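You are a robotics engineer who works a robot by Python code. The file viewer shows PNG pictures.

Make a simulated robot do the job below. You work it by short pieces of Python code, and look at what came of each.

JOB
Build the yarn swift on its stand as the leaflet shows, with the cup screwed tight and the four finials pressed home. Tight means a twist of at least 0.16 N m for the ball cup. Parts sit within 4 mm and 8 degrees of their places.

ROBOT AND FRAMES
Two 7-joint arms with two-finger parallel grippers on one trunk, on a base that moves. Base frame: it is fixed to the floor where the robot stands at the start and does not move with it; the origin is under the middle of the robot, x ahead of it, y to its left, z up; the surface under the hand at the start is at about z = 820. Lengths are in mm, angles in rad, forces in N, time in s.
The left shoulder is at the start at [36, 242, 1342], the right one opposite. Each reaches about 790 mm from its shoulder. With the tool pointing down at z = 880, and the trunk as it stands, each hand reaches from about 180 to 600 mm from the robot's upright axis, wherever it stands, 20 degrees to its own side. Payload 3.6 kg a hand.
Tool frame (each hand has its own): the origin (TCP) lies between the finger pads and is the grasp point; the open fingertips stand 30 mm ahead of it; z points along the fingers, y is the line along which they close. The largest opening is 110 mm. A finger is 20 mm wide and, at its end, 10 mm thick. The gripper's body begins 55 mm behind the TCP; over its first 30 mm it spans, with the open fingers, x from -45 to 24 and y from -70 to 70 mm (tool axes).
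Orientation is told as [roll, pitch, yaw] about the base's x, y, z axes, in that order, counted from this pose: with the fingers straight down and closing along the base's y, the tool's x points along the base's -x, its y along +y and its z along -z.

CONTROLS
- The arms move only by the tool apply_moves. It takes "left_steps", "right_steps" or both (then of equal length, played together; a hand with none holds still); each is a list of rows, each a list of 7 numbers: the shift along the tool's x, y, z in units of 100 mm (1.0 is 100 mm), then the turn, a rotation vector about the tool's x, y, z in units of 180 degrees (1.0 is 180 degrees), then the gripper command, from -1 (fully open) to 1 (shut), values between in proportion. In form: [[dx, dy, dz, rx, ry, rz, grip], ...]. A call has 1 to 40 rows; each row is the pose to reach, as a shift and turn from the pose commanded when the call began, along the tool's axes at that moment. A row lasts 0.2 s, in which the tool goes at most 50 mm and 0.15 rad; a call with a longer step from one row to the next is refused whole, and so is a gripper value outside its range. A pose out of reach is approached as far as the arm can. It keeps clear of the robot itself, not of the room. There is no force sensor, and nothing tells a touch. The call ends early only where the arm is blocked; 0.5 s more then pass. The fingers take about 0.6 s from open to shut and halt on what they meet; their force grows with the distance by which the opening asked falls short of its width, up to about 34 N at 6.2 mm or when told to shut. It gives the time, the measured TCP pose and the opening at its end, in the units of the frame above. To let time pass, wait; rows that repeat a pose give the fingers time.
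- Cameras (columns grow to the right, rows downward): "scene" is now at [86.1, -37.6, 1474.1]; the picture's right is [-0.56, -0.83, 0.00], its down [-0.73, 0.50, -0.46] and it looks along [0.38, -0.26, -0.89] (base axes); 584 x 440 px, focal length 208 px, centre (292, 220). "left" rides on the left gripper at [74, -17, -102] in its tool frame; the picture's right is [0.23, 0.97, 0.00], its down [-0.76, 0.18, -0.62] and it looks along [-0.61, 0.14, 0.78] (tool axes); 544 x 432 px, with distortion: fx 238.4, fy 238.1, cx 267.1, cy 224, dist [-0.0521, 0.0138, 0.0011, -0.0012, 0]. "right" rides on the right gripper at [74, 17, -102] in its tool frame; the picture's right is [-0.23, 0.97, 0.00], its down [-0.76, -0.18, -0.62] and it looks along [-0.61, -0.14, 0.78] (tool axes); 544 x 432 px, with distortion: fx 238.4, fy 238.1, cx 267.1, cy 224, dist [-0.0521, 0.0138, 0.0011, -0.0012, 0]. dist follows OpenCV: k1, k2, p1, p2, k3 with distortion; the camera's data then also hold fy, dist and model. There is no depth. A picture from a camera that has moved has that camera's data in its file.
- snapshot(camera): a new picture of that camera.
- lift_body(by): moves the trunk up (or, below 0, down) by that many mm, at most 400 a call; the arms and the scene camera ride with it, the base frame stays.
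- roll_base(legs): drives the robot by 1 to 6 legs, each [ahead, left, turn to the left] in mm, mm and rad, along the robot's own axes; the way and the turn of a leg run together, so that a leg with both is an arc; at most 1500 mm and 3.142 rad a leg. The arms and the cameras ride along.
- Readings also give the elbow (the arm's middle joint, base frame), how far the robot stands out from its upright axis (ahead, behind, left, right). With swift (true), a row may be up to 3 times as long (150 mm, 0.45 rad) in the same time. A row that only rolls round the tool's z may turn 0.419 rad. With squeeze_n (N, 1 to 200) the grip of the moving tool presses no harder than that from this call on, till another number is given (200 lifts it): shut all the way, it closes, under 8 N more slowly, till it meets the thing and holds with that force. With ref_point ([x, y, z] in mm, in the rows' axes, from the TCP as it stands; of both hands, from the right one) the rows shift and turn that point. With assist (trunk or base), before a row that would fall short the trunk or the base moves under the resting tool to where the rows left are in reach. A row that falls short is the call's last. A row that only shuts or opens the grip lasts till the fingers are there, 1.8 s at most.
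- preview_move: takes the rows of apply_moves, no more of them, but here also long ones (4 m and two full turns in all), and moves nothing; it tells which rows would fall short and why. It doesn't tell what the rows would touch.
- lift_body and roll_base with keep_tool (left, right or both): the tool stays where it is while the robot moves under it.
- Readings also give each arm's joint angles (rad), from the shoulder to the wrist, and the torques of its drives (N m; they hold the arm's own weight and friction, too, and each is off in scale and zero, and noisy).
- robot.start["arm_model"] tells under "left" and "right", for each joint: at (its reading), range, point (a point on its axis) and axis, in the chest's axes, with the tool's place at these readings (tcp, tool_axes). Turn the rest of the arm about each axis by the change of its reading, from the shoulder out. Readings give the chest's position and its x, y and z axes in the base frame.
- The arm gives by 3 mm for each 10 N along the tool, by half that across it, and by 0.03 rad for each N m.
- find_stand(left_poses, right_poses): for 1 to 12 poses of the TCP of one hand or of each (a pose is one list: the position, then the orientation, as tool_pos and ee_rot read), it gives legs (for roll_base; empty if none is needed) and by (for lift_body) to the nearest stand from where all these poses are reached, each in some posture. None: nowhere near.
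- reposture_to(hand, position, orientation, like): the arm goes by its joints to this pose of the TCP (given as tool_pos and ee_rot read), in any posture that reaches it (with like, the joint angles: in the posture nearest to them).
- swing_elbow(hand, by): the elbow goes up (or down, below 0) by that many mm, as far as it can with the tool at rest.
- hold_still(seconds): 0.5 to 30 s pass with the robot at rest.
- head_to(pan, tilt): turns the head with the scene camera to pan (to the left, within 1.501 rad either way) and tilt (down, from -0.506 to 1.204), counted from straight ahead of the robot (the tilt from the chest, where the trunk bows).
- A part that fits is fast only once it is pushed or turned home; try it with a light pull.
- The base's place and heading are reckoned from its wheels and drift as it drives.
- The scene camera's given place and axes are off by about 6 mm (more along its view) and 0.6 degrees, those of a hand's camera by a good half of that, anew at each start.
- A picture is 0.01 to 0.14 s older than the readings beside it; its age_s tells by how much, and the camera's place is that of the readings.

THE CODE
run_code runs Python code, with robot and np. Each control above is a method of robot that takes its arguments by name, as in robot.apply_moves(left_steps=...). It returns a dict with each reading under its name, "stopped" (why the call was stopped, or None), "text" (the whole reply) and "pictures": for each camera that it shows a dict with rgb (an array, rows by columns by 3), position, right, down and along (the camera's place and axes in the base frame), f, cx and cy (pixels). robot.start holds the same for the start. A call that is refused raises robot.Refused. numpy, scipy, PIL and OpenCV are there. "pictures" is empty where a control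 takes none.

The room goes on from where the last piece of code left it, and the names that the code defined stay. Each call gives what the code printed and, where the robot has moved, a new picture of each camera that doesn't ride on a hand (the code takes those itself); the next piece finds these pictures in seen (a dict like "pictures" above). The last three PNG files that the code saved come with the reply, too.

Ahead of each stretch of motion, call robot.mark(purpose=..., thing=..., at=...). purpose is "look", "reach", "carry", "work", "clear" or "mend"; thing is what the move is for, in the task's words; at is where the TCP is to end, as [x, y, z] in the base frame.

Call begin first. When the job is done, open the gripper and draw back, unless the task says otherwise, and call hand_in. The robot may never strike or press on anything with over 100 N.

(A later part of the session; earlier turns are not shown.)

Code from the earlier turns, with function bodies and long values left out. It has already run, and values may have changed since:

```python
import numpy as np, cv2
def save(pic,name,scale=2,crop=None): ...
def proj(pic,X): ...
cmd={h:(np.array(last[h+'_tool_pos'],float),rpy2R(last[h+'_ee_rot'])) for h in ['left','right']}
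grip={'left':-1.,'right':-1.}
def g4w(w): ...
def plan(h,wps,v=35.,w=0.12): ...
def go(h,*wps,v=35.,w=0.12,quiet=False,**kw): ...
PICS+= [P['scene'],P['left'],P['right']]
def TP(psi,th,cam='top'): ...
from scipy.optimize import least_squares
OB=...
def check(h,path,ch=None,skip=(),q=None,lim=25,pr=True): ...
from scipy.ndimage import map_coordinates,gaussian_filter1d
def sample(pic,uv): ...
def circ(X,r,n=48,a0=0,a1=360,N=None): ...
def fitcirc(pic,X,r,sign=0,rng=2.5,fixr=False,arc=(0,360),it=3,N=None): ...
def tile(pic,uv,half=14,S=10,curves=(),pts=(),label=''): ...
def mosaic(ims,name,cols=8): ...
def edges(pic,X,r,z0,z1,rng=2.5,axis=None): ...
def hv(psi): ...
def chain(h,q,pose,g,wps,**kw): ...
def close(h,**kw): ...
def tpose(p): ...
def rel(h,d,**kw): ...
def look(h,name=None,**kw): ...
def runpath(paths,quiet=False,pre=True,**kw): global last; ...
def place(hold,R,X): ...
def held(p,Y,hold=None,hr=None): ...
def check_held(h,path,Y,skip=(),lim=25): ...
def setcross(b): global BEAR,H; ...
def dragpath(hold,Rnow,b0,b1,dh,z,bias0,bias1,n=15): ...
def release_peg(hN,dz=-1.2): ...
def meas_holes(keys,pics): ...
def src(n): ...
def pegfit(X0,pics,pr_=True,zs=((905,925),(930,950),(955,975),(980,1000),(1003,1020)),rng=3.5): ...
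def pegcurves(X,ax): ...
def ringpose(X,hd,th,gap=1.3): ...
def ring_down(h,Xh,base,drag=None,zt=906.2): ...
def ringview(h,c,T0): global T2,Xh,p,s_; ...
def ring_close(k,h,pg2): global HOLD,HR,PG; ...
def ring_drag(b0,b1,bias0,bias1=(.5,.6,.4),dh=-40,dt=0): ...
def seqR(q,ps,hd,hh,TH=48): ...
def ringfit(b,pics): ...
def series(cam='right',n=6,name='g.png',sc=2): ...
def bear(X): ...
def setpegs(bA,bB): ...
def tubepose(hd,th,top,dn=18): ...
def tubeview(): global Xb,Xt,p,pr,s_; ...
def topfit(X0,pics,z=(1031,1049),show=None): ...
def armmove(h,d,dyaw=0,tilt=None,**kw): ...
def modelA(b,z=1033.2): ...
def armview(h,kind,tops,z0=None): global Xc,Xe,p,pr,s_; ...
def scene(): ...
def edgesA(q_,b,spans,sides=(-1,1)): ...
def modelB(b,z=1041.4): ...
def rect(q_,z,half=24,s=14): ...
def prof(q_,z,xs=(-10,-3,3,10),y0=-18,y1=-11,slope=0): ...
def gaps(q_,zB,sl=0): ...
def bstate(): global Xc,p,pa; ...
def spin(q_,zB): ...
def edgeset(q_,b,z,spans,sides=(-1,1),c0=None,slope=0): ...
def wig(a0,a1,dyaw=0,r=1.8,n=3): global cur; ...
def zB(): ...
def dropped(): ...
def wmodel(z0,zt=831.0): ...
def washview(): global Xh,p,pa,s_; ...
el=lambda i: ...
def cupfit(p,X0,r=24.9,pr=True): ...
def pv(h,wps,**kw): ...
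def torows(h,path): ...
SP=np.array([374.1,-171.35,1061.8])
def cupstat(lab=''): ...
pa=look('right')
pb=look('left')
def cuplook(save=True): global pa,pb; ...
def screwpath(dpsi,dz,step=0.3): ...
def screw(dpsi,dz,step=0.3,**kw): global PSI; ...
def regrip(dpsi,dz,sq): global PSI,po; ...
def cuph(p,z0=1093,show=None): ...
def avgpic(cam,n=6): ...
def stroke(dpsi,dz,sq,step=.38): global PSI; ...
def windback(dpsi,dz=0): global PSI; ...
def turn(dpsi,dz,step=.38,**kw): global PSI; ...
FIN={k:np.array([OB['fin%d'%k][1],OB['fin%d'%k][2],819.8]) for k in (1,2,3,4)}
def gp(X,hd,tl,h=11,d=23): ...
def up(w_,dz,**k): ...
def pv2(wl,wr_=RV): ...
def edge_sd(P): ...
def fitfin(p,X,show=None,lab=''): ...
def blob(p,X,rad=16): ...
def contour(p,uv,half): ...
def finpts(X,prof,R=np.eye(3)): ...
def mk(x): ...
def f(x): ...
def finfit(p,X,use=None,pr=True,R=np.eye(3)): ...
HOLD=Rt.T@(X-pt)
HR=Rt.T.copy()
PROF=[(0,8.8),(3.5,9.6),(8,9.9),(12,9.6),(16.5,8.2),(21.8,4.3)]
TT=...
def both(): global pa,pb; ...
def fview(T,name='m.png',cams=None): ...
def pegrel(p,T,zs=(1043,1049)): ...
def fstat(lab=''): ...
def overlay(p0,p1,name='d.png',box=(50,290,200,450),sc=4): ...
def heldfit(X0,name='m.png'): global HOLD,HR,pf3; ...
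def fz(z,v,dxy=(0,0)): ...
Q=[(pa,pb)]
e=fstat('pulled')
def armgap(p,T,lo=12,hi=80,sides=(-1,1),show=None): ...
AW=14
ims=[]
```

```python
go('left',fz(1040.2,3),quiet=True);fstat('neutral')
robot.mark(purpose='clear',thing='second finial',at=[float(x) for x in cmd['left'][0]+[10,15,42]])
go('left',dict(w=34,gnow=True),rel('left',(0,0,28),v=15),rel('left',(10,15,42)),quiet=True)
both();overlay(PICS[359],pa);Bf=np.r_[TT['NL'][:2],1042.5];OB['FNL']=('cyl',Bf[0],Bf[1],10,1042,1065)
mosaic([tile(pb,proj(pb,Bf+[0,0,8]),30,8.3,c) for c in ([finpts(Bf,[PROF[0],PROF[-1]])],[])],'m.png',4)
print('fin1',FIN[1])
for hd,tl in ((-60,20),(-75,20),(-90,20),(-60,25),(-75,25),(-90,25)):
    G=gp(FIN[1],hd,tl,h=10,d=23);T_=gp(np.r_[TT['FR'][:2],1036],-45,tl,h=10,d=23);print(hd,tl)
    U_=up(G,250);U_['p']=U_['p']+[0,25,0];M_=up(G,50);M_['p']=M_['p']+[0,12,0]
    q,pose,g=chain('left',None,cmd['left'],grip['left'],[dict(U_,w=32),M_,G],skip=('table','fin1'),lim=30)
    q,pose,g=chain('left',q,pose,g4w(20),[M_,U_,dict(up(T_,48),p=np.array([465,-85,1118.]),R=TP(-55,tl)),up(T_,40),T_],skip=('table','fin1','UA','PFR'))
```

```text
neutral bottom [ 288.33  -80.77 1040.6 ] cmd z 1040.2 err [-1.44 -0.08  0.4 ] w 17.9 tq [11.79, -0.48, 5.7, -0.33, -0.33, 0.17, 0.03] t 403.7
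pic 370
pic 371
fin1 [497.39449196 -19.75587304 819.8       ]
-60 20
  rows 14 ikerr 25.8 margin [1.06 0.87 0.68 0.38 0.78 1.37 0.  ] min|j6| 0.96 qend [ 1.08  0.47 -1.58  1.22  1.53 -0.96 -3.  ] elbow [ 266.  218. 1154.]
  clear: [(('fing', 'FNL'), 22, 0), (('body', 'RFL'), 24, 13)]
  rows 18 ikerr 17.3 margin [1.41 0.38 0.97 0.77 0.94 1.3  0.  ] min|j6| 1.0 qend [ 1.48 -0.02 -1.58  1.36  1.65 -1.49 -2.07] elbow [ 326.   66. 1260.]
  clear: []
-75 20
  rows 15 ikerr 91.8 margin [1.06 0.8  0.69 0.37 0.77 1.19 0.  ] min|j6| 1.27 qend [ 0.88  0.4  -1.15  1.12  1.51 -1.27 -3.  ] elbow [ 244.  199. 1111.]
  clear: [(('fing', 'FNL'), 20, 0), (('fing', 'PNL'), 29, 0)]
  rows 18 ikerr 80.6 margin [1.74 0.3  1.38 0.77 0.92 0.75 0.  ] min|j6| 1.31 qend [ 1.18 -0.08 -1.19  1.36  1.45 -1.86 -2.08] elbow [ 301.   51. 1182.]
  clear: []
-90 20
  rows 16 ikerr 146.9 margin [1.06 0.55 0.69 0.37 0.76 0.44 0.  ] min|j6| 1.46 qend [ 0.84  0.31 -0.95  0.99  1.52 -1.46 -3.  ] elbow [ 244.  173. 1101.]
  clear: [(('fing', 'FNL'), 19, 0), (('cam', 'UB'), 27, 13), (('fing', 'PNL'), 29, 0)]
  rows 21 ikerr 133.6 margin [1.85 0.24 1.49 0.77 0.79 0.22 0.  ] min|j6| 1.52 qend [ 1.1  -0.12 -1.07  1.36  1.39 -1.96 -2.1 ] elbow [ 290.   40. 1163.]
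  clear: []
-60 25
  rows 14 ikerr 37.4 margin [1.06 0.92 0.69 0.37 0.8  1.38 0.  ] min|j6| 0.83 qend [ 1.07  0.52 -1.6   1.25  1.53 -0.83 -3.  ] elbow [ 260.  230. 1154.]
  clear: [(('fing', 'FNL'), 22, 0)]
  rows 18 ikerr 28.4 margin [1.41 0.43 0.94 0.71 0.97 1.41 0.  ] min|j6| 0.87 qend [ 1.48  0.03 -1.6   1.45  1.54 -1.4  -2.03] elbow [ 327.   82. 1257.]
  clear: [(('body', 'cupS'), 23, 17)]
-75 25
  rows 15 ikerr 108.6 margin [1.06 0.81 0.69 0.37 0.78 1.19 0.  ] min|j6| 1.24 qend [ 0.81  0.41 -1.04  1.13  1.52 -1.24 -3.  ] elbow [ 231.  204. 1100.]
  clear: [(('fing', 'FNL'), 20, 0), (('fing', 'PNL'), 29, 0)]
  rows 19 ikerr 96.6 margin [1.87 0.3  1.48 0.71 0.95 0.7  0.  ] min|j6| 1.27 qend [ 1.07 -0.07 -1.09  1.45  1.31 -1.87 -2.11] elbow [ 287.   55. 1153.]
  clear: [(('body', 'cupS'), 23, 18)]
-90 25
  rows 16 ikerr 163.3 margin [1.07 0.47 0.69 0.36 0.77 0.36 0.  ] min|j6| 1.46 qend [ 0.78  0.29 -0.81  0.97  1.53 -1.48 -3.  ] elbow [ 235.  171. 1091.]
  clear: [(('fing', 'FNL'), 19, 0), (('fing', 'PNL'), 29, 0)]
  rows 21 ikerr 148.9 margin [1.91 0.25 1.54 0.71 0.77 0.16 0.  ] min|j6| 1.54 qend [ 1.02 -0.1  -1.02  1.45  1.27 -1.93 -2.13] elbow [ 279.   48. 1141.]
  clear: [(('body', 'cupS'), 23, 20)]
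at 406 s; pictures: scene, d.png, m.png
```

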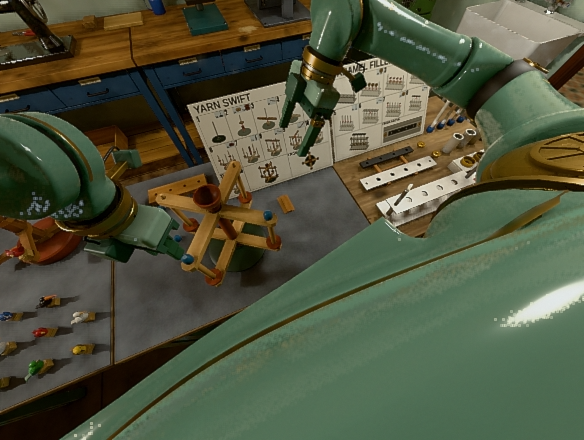

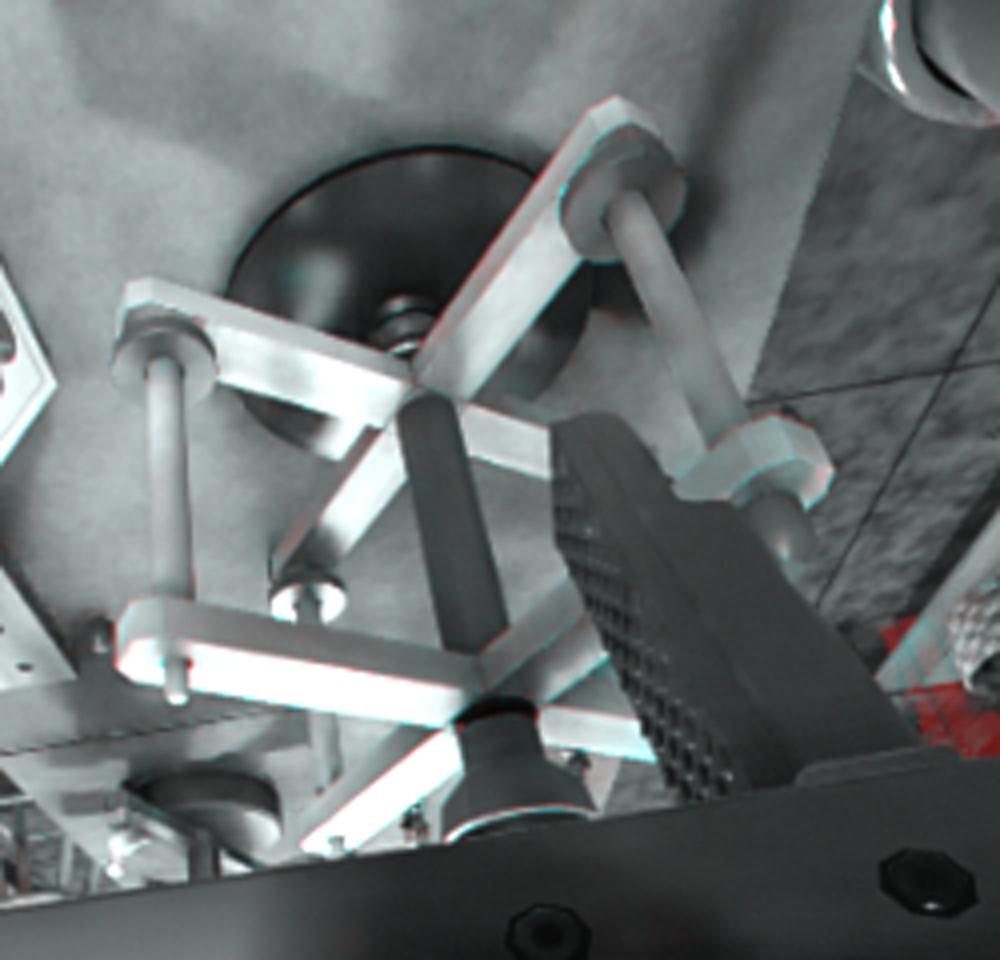

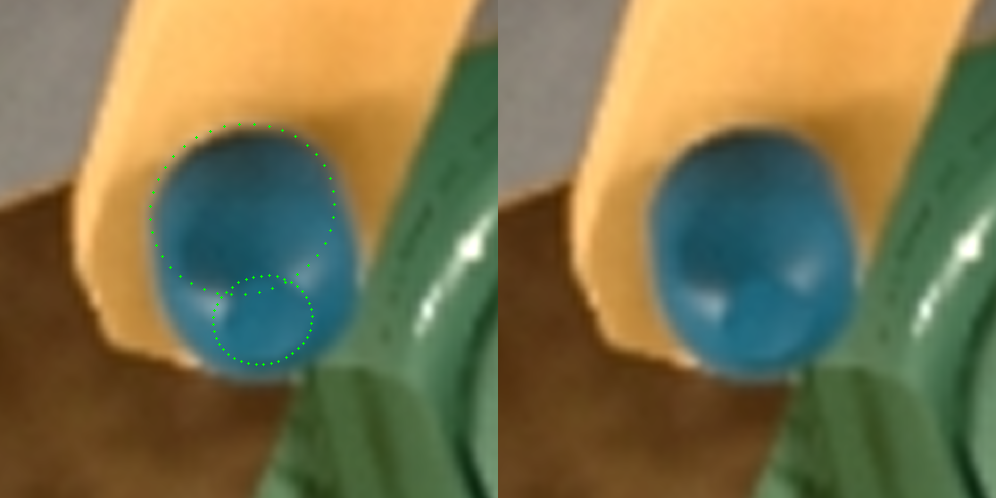

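```python
for hd,tl in ((-42,20),(-48,20),(-42,24),(-48,24)):
    G=gp(FIN[1],hd,tl,h=10,d=23);T_=gp(np.r_[TT['FR'][:2],1036],-55,tl,h=10,d=23);print(hd,tl)
    U_=up(G,250);U_['p']=U_['p']+[5,30,0];M_=up(G,40);M_['p']=M_['p']+[2,10,0]
    w1=[dict(p=(370,-20,1125),R=TP(-44,tl/2)),dict(U_,w=32),M_,G];w2=[M_,U_,dict(p=np.array([468,-85,1118.]),R=TP(-50,tl)),up(T_,40),T_]
    q,pose,g=chain('left',None,cmd['left'],grip['left'],w1,skip=('table','fin1'),lim=30)
    q,pose,g=chain('left',q,pose,g4w(20),w2,skip=('table','fin1','UA','PFR'),lim=30)
    pv('left',w1+w2)
```

```text
-42 20
  rows 16 ikerr 0.0 margin [1.03 0.86 0.67 0.34 0.77 1.38 0.4 ] min|j6| 0.81 qend [ 1.23  0.46 -1.86  1.3   1.39 -0.81 -2.6 ] elbow [ 284.  215. 1184.]
  clear: [(('body', 'RFL'), 5, 15), (('body', 'PFL'), 16, 15), (('body', 'UB'), 22, 10), (('fing', 'FNL'), 24, 0), (('fing', 'LB'), 26, 15), (('body', 'LB'), 26, 15), (('fing', 'RFL'), 27, 15)]
  rows 20 ikerr 0.0 margin [1.2  0.38 0.7  0.76 0.96 1.57 0.42] min|j6| 0.85 qend [ 1.64 -0.02 -1.78  1.35  1.81 -1.24 -2.34] elbow [ 330.   67. 1302.]
  clear: [(('body', 'PFL'), 19, 0), (('body', 'UB'), 22, 4), (('body', 'RFL'), 25, 0), (('fing', 'PFL'), 27, 11), (('body', 'cupS'), 29, 19)]
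36 every row is in reach
-48 20
  rows 16 ikerr 0.0 margin [1.03 0.87 0.67 0.34 0.77 1.38 0.21] min|j6| 0.83 qend [ 1.2   0.47 -1.81  1.28  1.45 -0.83 -2.79] elbow [ 280.  217. 1178.]
  clear: [(('body', 'RFL'), 11, 15), (('body', 'PFL'), 23, 15), (('fing', 'FNL'), 24, 0), (('fing', 'LB'), 27, 15), (('body', 'UB'), 28, 10), (('body', 'LB'), 29, 15), (('fing', 'RFL'), 30, 15)]
  rows 20 ikerr 0.0 margin [1.23 0.39 0.73 0.77 0.96 1.54 0.24] min|j6| 0.85 qend [ 1.61 -0.02 -1.74  1.35  1.79 -1.27 -2.33] elbow [ 330.   69. 1295.]
  clear: [(('body', 'PFL'), 26, 0), (('fing', 'PFL'), 28, 11), (('body', 'RFL'), 28, 0), (('body', 'UB'), 28, 4), (('body', 'cupS'), 29, 19)]
36 every row is in reach
-42 24
  rows 16 ikerr 0.0 margin [1.03 0.9  0.67 0.33 0.79 1.39 0.43] min|j6| 0.73 qend [ 1.21  0.5  -1.86  1.35  1.28 -0.73 -2.57] elbow [ 277.  226. 1180.]
  clear: [(('body', 'RFL'), 9, 15), (('body', 'PFL'), 21, 15), (('fing', 'FNL'), 24, 0), (('fing', 'LB'), 27, 15), (('body', 'UB'), 27, 10), (('body', 'LB'), 28, 15), (('fing', 'RFL'), 30, 14)]
  rows 20 ikerr 0.0 margin [1.21 0.42 0.7  0.71 1.06 1.65 0.45] min|j6| 0.77 qend [ 1.63  0.02 -1.78  1.42  1.71 -1.16 -2.31] elbow [ 331.   81. 1299.]
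  clear: [(('body', 'cupS'), 24, 19), (('body', 'PFL'), 25, 0), (('body', 'RFL'), 27, 0), (('body', 'UB'), 27, 4), (('fing', 'PFL'), 27, 11)]
36 every row is in reach
-48 24
  rows 16 ikerr 0.0 margin [1.03 0.9  0.67 0.33 0.79 1.39 0.22] min|j6| 0.71 qend [ 1.21  0.5  -1.85  1.32  1.39 -0.71 -2.78] elbow [ 277.  226. 1181.]
  clear: [(('body', 'RFL'), 16, 15), (('fing', 'FNL'), 24, 0), (('body', 'PFL'), 28, 15), (('fing', 'LB'), 29, 15)]
  rows 20 ikerr 0.0 margin [1.19 0.42 0.66 0.72 1.01 1.68 0.25] min|j6| 0.73 qend [ 1.65  0.02 -1.8   1.42  1.72 -1.14 -2.31] elbow [ 331.   80. 1304.]
  clear: [(('body', 'cupS'), 24, 19), (('fing', 'PFL'), 27, 11)]
36 every row is in reach
at 406 s; pictures: scene
```

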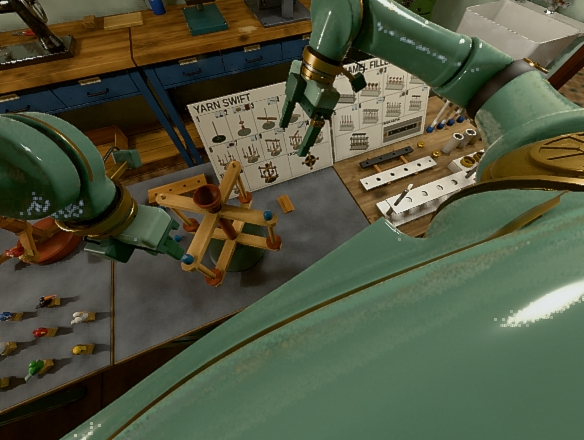

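```python
def gpos(X,R,xc=-4,zc=26.3): return np.array(X,float)+[0,0,8]-R@[xc,.86,zc]
Rg=TP(-48,24);Pg=gpos(FIN[1],Rg);print(Pg,'lowest corner',(Pg+Rg@[-10,0,30])[2]-819.8)
w1=[dict(p=(370,-20,1125),R=TP(-46,10)),dict(p=Pg+[0,40,235],R=TP(-47,20),w=32),dict(p=Pg+[0,22,110],R=Rg),dict(p=Pg+[0,6,28],v=25)]
pl=plan('left',w1);check('left',pl,skip=('table','fin1'),lim=30)
robot.mark(purpose='reach',thing='third finial',at=[float(x) for x in Pg])
runpath({'left':pl});pf=look('left','l.png');X=finfit(pf,FIN[1])
mosaic([tile(pf,proj(pf,X+[0,0,10]),50,7,[finpts(X,PROF)])],'m.png')
```

```text
[493.32091508 -13.94645775 853.45319211] lowest corner 2.179461948267658
  rows 15 ikerr 0.0 margin [1.03 0.93 0.68 0.34 0.77 1.38 0.25] min|j6| 0.79 qend [ 1.25  0.55 -1.82  1.41  1.41 -0.79 -2.75] elbow [ 276.  241. 1195.]
  clear: [(('fing', 'FNL'), 24, 0), (('fing', 'RFL'), 29, 14)]
left pos [494.6  -9.  882.3] rpy [ -0.3  23.9 131.7] w 33.1 err [ 1.3 -1.1  0.8] [ 0.21 -0.16 -0.16] q [ 1.24  0.56 -1.78  1.42  1.4  -0.82 -2.74] elb [273.3, 243.9, 1188.7]
t 409.4 stopped None chest [-1.8, -138.8, 1306.3]
pic 372
located 372 0 d [0. 0. 0.] [0. 0. 0.] vs cmd [ 1.28 -1.05  0.85] rms None
finial [497.77 -20.38 819.8 ] rms 0.64 tool [-15.68   5.52  61.39]
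at 409 s; pictures: scene, l.png, m.png
```

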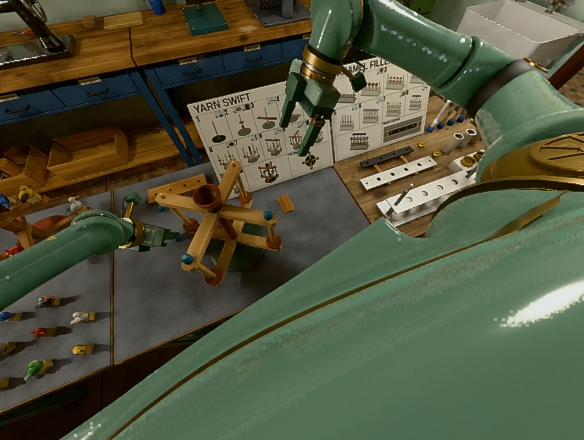

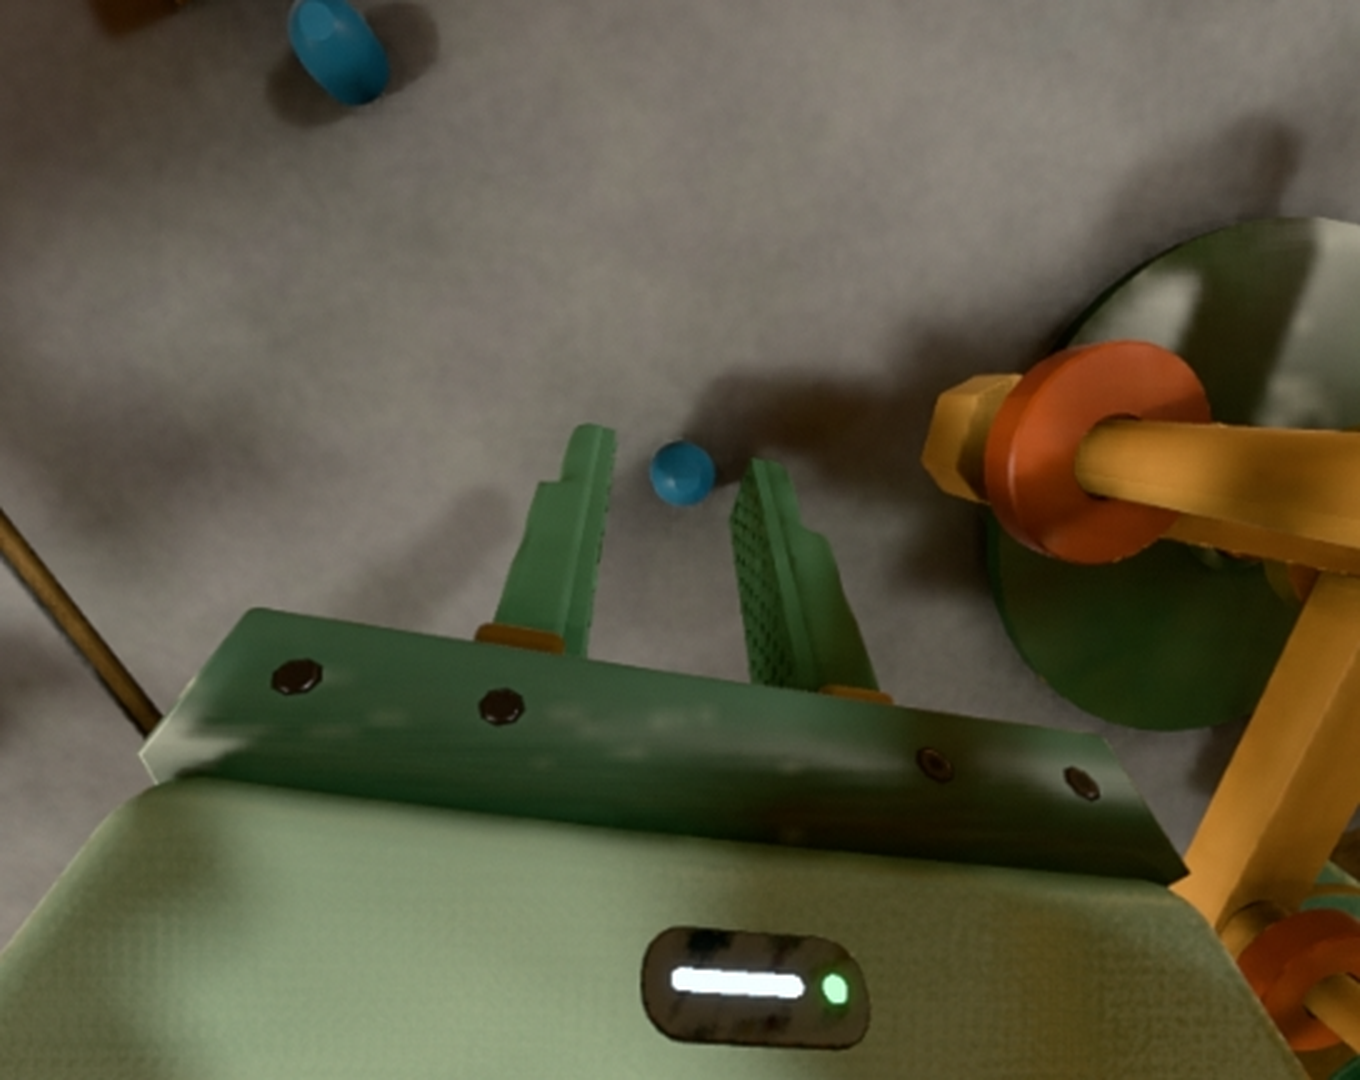

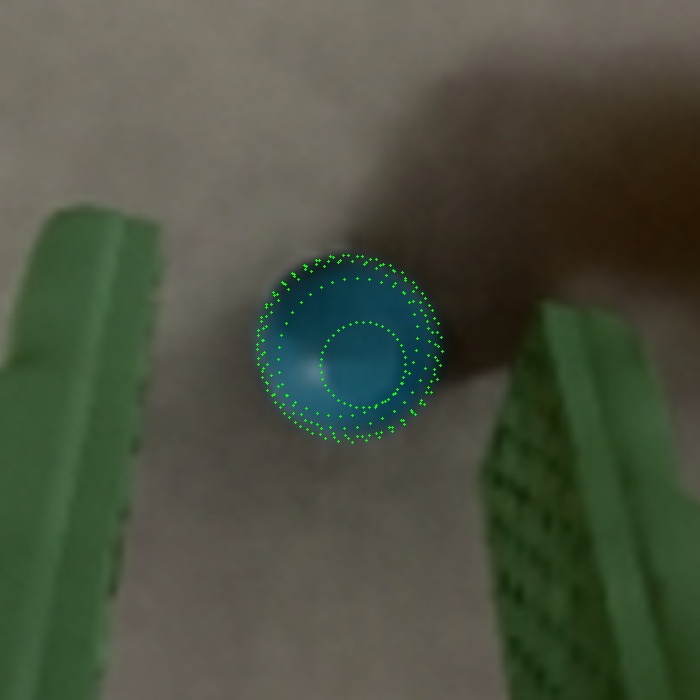

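```python
X2=finfit(pf,FIN[2]);e_=tpose(pf)[0]-cmd['left'][0]
go('left',dict(p=gpos(X,Rg)-e_*[1,1,1],w=27,v=15),quiet=True)
pf2=look('left');X=finfit(pf2,X);pt,Rt=tpose(pf2);c_=Rt.T@(X+[0,0,8]-pt);print('contact in tool',c_,'corner',(pt+Rt@[-10,0,30])[2]-819.8)
if abs(c_[1]-.86)<1.6 and abs(c_[0]+4)<1.8 and c_[2]<27.8:
    close('left',squeeze_n=32);X=heldfit(X);print(HOLD)
```

```text
finial [636.76 -14.59 819.8 ] rms 1.08 tool [  64.91 -101.9    97.73]
pic 373
located 373 0 d [0. 0. 0.] [0. 0. 0.] vs cmd [-0.31 -0.59  0.49] rms None
finial [496.68 -20.6  819.8 ] rms 0.75 tool [-6.3   1.02 33.64]
contact in tool [-3.05079859  1.00213434 26.32549527] corner 1.823709733081273
left pos [492.5 -14.1 852.6] rpy [ -0.3  23.9 131.9] w 17.8 err [ 0.1 -0.6 -0. ] [ 0.26 -0.12  0.01] q [ 1.18  0.51 -1.78  1.33  1.37 -0.76 -2.78] elb [273.5, 228.7, 1174.0]
t 410.8 stopped None chest [-1.7, -138.8, 1306.2]
pic 374
located 374 0 d [0. 0. 0.] [0. 0. 0.] vs cmd [ 0.09 -0.59 -0.01] rms None
finial [497.47 -20.03 819.8 ] rms 0.61 tool [-6.21  0.43 33.12]
[-6.21098183  0.42688133 33.12106588]
at 411 s; pictures: scene, m.png
```

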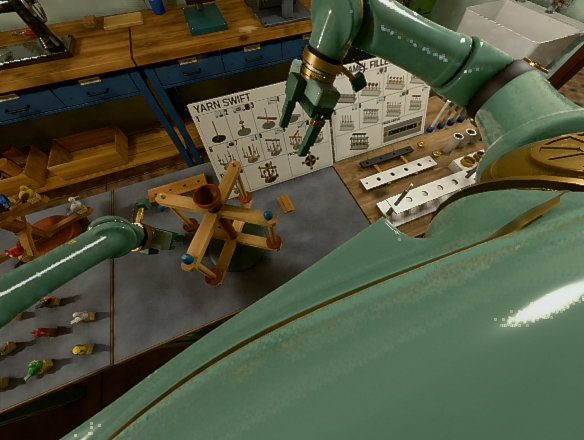

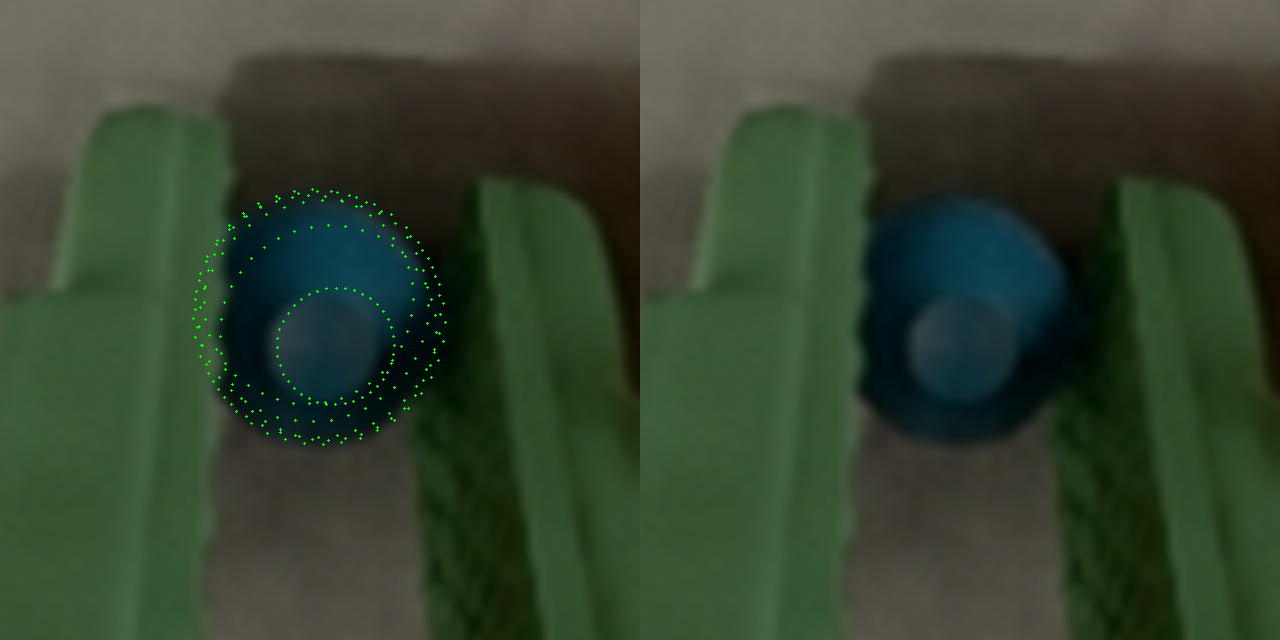

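```python
HOLD[1]=.8;OB.pop('fin1',None);FIN[2][:2]=(FIN[2][:2]+X2[:2])/2
TT['FR'][:2]+=(-.5,.4)
R1=TP(-55,24);P1=place(HOLD,R1,TT['FR']-hv(-55)*17+[0,0,10]);P0=cmd['left'][0]
pl=plan('left',[dict(p=P0+[0,6,30],v=25),dict(p=P0+[0,22,110]),dict(p=P0+[-5,32,235],R=TP(-48,24)),dict(p=(470,-50,1116),R=TP(-50,24)),dict(p=P1+[-5,45,12],R=R1),dict(p=P1,R=R1,v=25)])
YF=finpts(np.zeros(3),[(0,10),(20,8)])@HR.T+HOLD
check('left',pl,skip=('table',));check_held('left',pl,YF,skip=('table',))
robot.mark(purpose='carry',thing='third finial',at=[float(x) for x in place(HOLD,R1,TT['FR']-[0,0,11])])
runpath({'left':pl},quiet=True);fstat();both()
B=fview(TT['FR']);print(B);save(pb,'l.png',2)
```

```text
rows 19 ikerr 0.0 margin [1.22 0.48 0.72 0.69 1.05 1.65 0.24] min|j6| 0.77 qend [ 1.7   0.08 -1.76  1.52  1.76 -1.2  -2.26] elbow [ 331.   98. 1320.]
  clear: [(('fing', 'PFR'), 15, 18), (('fing', 'UA'), 22, 18)]
  clear: [(('held', 'PFR'), 9, 18), (('held', 'UA'), 21, 18)]
 bottom [ 445.93 -250.58 1064.53] cmd z 1063.6 err [-2.53 -2.27  0.92] w 17.8 tq [14.8, 0.14, 7.57, 0.17, -0.59, 0.5, 0.02] t 415.1
pic 375
pic 376
[ 445.93027916 -250.57996694 1064.52790518]
at 415 s; pictures: scene, m.png, l.png
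```

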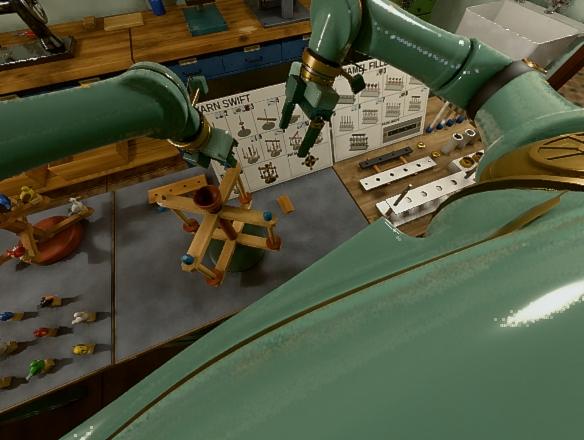

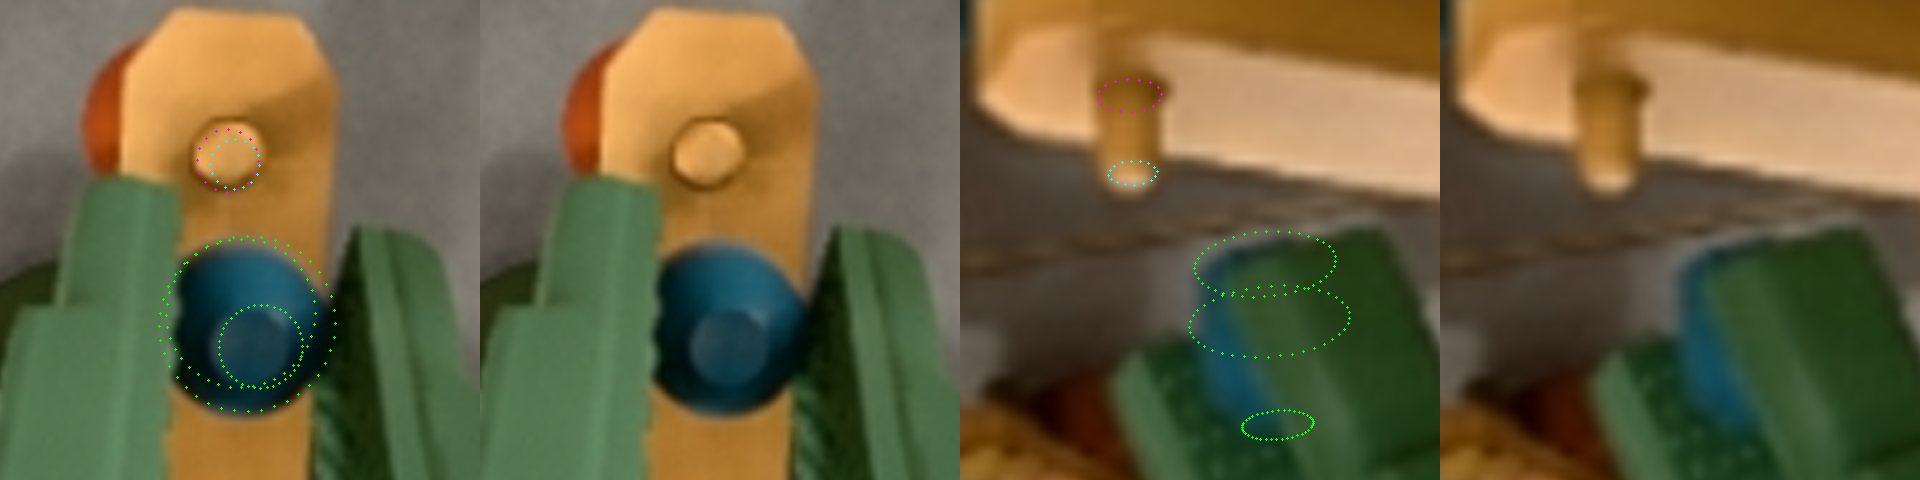

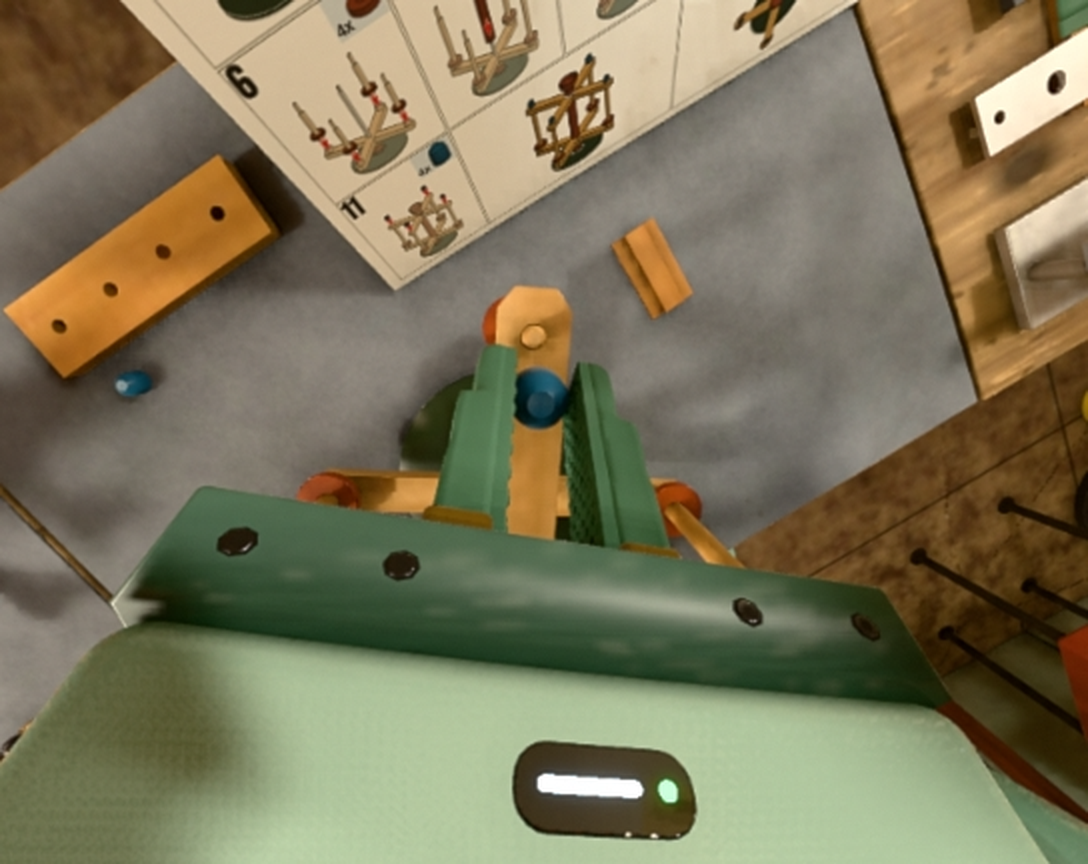

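```python
def topalign(T):
    global HOLD
    B=held(pb,[0,0,0])
    Xh,rh,e1=fitcirc(pb,np.r_[T[:2],1042.3],4.4,rng=2.2);Xt,rt,e2=fitcirc(pb,np.r_[Xh[:2],1050.],3.8,sign=-1,rng=1.5)
    d=pb['position']-B;hd=np.degrees(np.arctan2(*(tpose(pb)[1][:2,2][::-1])))
    F1,r1,e3=fitcirc(pb,B+[0,0,6],9.8,rng=2.5,fixr=True,arc=(hd-40,hd+40));F2,r2,e4=fitcirc(pb,B+[0,0,10],9.8,rng=2.5,fixr=True,arc=(hd+140,hd+220))
    V=hv(hd);da=((F1-B)@V+(F2-B)@V)/2
    print('hole',np.round(Xh,2),round(rh,2),round(e1,2),'tenon',np.round(Xt,2),round(rt,2),round(e2,2),'finial along',round((F1-B)@V,2),round((F2-B)@V,2))
    HOLD=HOLD+tpose(pb)[1].T@(V*da);B=held(pb,[0,0,0]);print('B',np.round(B,2),'HOLD',np.round(HOLD,2))
    mosaic([tile(pb,proj(pb,(B+T)/2),36,10,[circ(Xh,rh,24)[0],circ(Xt,rt,24)[0],circ(B+[0,0,8],9.9,40)[0]])],'m.png')
    return Xt,B
Xt,B=topalign(TT['FR']);print('corr',Xt-B,'right cam',edges(pa,TT['FR'],4,1044,1051,2.5))
```

```text
hole [ 458.68 -263.06 1042.3 ] 4.11 0.29 tenon [ 459.27 -262.82 1050.  ] 3.93 0.26 finial along -1.15 -0.37
B [ 445.49 -249.97 1064.53] HOLD [-6.9   0.81 32.81]
corr [ 13.77669969 -12.85660373 -14.52790518] right cam (0.2929057665169239, 4.11366572266558, array([ 0.9016996 , -0.43236308,  0.        ]))
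at 415 s; pictures: m.png
```

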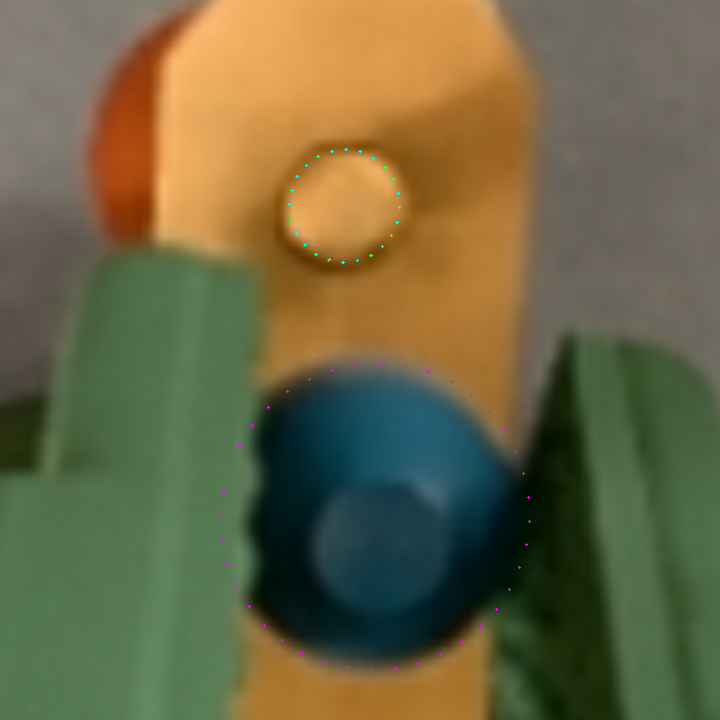

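```python
TT['FR'][:2]=(458.9,-262.9);dxy=(13.4,-12.9)
go('left',fz(1059,10,dxy),fz(1055,4,dxy),fz(1048.5,2.5,dxy),quiet=True);e=fstat('entered');both();Q=[(pa,pb)]
fview(TT['FR']);overlay(PICS[376],pa)
```

```text
entered bottom [ 459.01 -260.66 1050.84] cmd z 1048.5 err [-2.33  0.03  2.32] w 17.8 tq [14.01, -0.79, 6.31, 0.01, -0.33, 0.31, 0.02] t 416.7
pic 377
pic 378
at 417 s; pictures: scene, m.png, d.png
```

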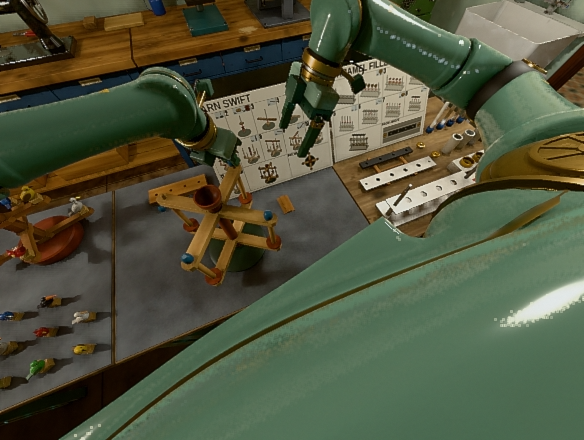

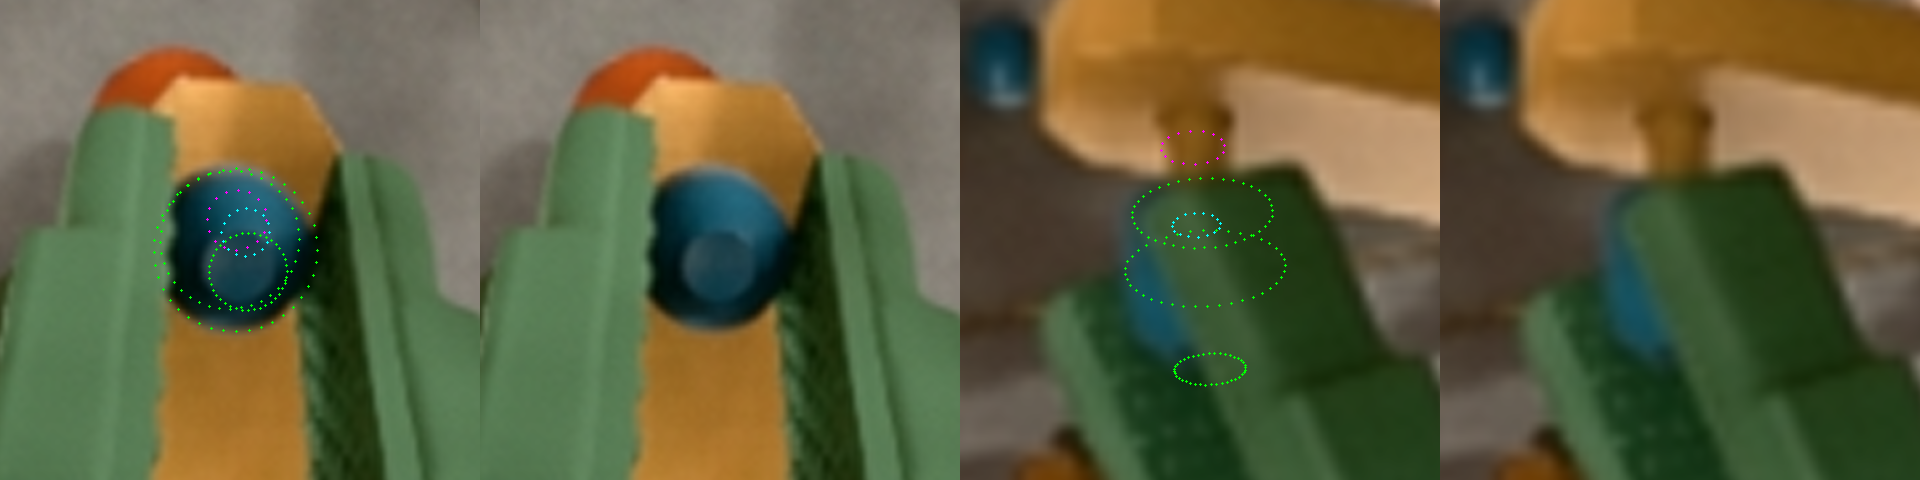

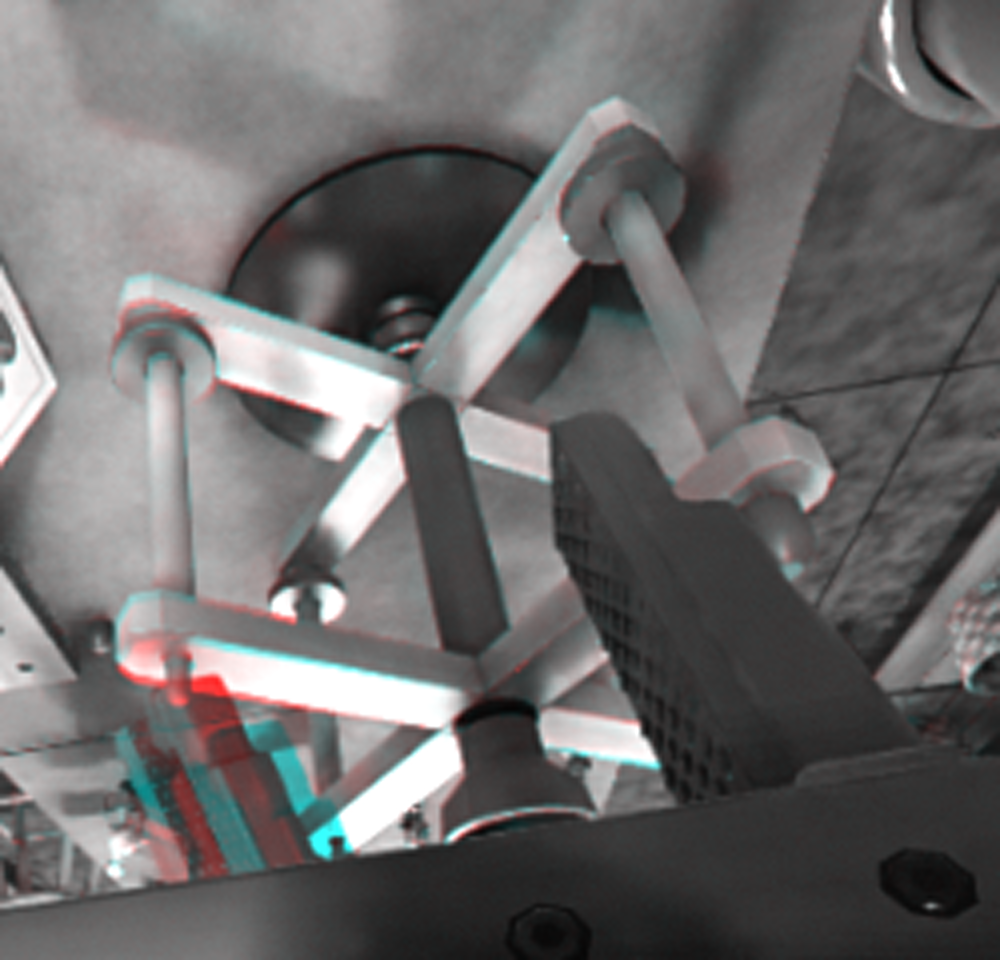

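```python
def armend(p,T,z,show=None):
    a=np.r_[(T-SP)[:2],0];a/=np.linalg.norm(a);n=np.array([-a[1],a[0],0]);O=np.r_[T[:2],z];out={}
    def edge(P0,P1,N,rg=2.5):
        P_=P0+np.linspace(0,1,11)[:,None]*(P1-P0);s=np.linspace(-rg,rg,51)
        G=gaussian_filter1d(sample(p,proj(p,P_[:,None]+s[None,:,None]*N)),2.5,axis=1,order=1,mode='nearest');g=np.linalg.norm(G,axis=2).mean(0);j=int(np.clip(g.argmax(),1,49));A,B_,C=g[j-1:j+2]
        if show is not None: cv.append(P_+s[j]*N)
        return s[j]+np.clip(.5*(A-C)/(A-2*B_+C-1e-9),-1,1)*.1
    cv=[]
    out['end']=19+edge(O+19*a-5*n,O+19*a+3*n,a)
    for sg in (-1,1):
        N=(a+sg*n)/2**.5;out['ch%d'%sg]=edge(O+17.5*a+sg*9.5*n,O+13*a+sg*13*n,N)
    for sg in (-1,1): out['side%d'%sg]=14+edge(O-45*a+sg*14*n,O-25*a+sg*14*n,sg*n)
    if show is not None: show.append(tile(p,proj(p,O),55,6,cv))
    return {k:round(float(v),2) for k,v in out.items()},a,n
ims=[]
print(armend(PICS[375],TT['FR'],1042.3,ims));print(armend(PICS[377],TT['FR'],1039.8,ims));print(held(PICS[377],[0,0,0]))
mosaic(ims,'m.png')
```

```text
({'end': 17.54, 'ch-1': -0.92, 'ch1': -1.56, 'side-1': 13.97, 'side1': 13.24}, array([ 0.67954385, -0.7336349 ,  0.        ]), array([0.7336349 , 0.67954385, 0.        ]))
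({'end': 18.01, 'ch-1': -0.96, 'ch1': -0.24, 'side-1': 13.99, 'side1': 14.98}, array([ 0.67954385, -0.7336349 ,  0.        ]), array([0.7336349 , 0.67954385, 0.        ]))
[ 459.01119055 -260.65996888 1050.83728066]
at 417 s; pictures: m.png
```

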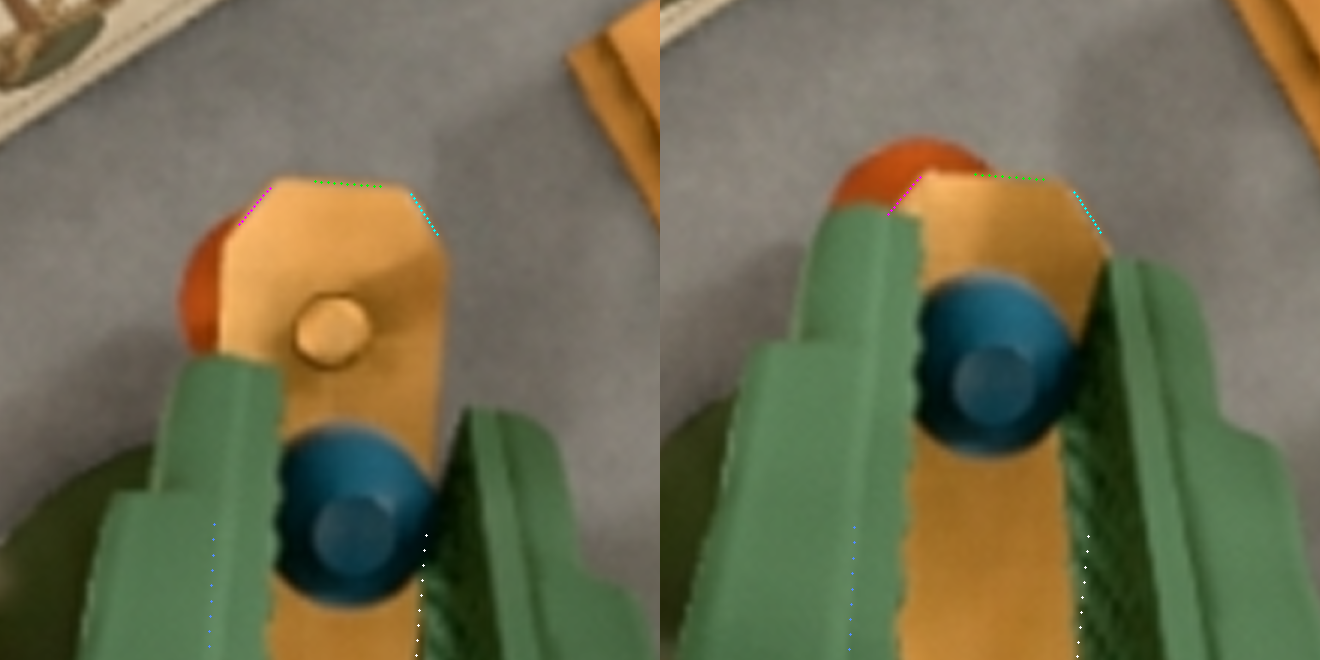

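```python
dxy=(0.4,-1.9)
go('left',fz(1053,5),fz(1053,2,dxy),dict(n=1),quiet=True);fstat('above');both()
o,a,n=armend(pb,TT['FR'],1042.3);B=held(pb,[0,0,0]);print(o)
o0=armend(PICS[375],TT['FR'],1042.3)[0]
def pegfromarm(o,o0,T,a,n):
    da=((o['end']-o0['end'])*2+((o['ch1']-o0['ch1'])+(o['ch-1']-o0['ch-1']))/2**.5)/3
    dn=(-(o['side-1']-o0['side-1'])*2+((o['ch1']-o0['ch1'])-(o['ch-1']-o0['ch-1']))/2**.5)/3
    return T+da*a+dn*n
Tn=pegfromarm(o,o0,TT['FR'],a,n);print('peg',Tn,'finial',B,'corr',Tn-B);fview(TT['FR'])
```

```text
above bottom [ 458.92 -263.38 1054.22] cmd z 1053.0 err [-2.83 -0.87  1.22] w 17.8 tq [15.92, -0.54, 7.35, 0.09, -0.48, 0.47, 0.06] t 417.5
pic 379
pic 380
{'end': 18.16, 'ch-1': -1.81, 'ch1': -0.4, 'side-1': 14.16, 'side1': 13.14}
peg [ 459.48568172 -263.00765101 1053.6       ] finial [ 458.91574202 -263.37619199 1054.22187225] corr [ 0.5699397   0.36854099 -0.62187225]
at 417 s; pictures: scene, m.png
```

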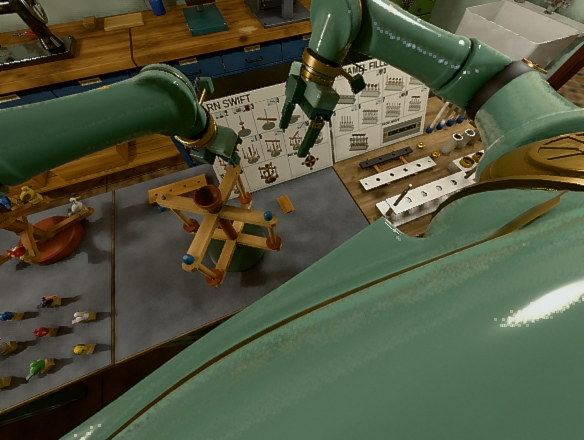

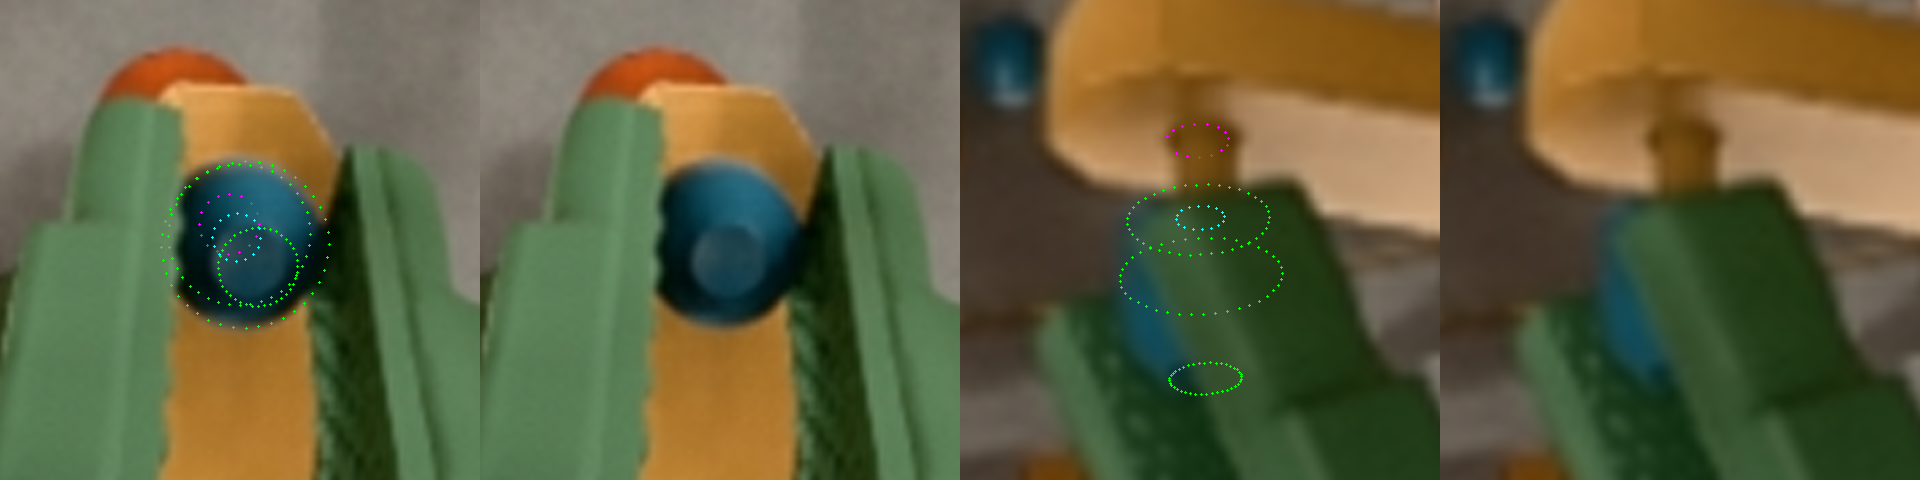

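```python
def avg_into(p,cam,n=8):
    q=dict(p);q.pop('_f',None);q['rgb']=np.clip(avgpic(cam,n)['rgb'],0,255);return q
paA=avg_into(pa,'right');pbA=avg_into(pb,'left')
c0=proj(pa,TT['FR']+[0,0,0])
def gam(im): return np.clip((im/255.)**.7*300,0,255).astype(np.uint8)
ims=[gam(tile(p,c0,22,14)) for p in (PICS[376],PICS[378],paA)]+[gam(tile(p,(272,185),44,7)) for p in (PICS[375],PICS[377],pbA)]
mosaic(ims,'m.png',3)
for p in (PICS[376],PICS[378],paA):
    print('tenon',edges(p,TT['FR'],4,1042,1048,2.5)[:2],'shaft',edges(p,TT['FR'],7,990,1015,3)[:2])
```

```text
tenon (-0.8328377725556493, 4.218391320698641) shaft (-0.8863452114164829, 6.893638964029998)
tenon (-0.6734137736380035, 3.9229514299751744) shaft (-0.749816682189703, 6.763015452100203)
tenon (-0.9130129832774401, 4.111152451287082) shaft (-1.0706544801592832, 6.915327211729904)
at 417 s; pictures: m.png
```

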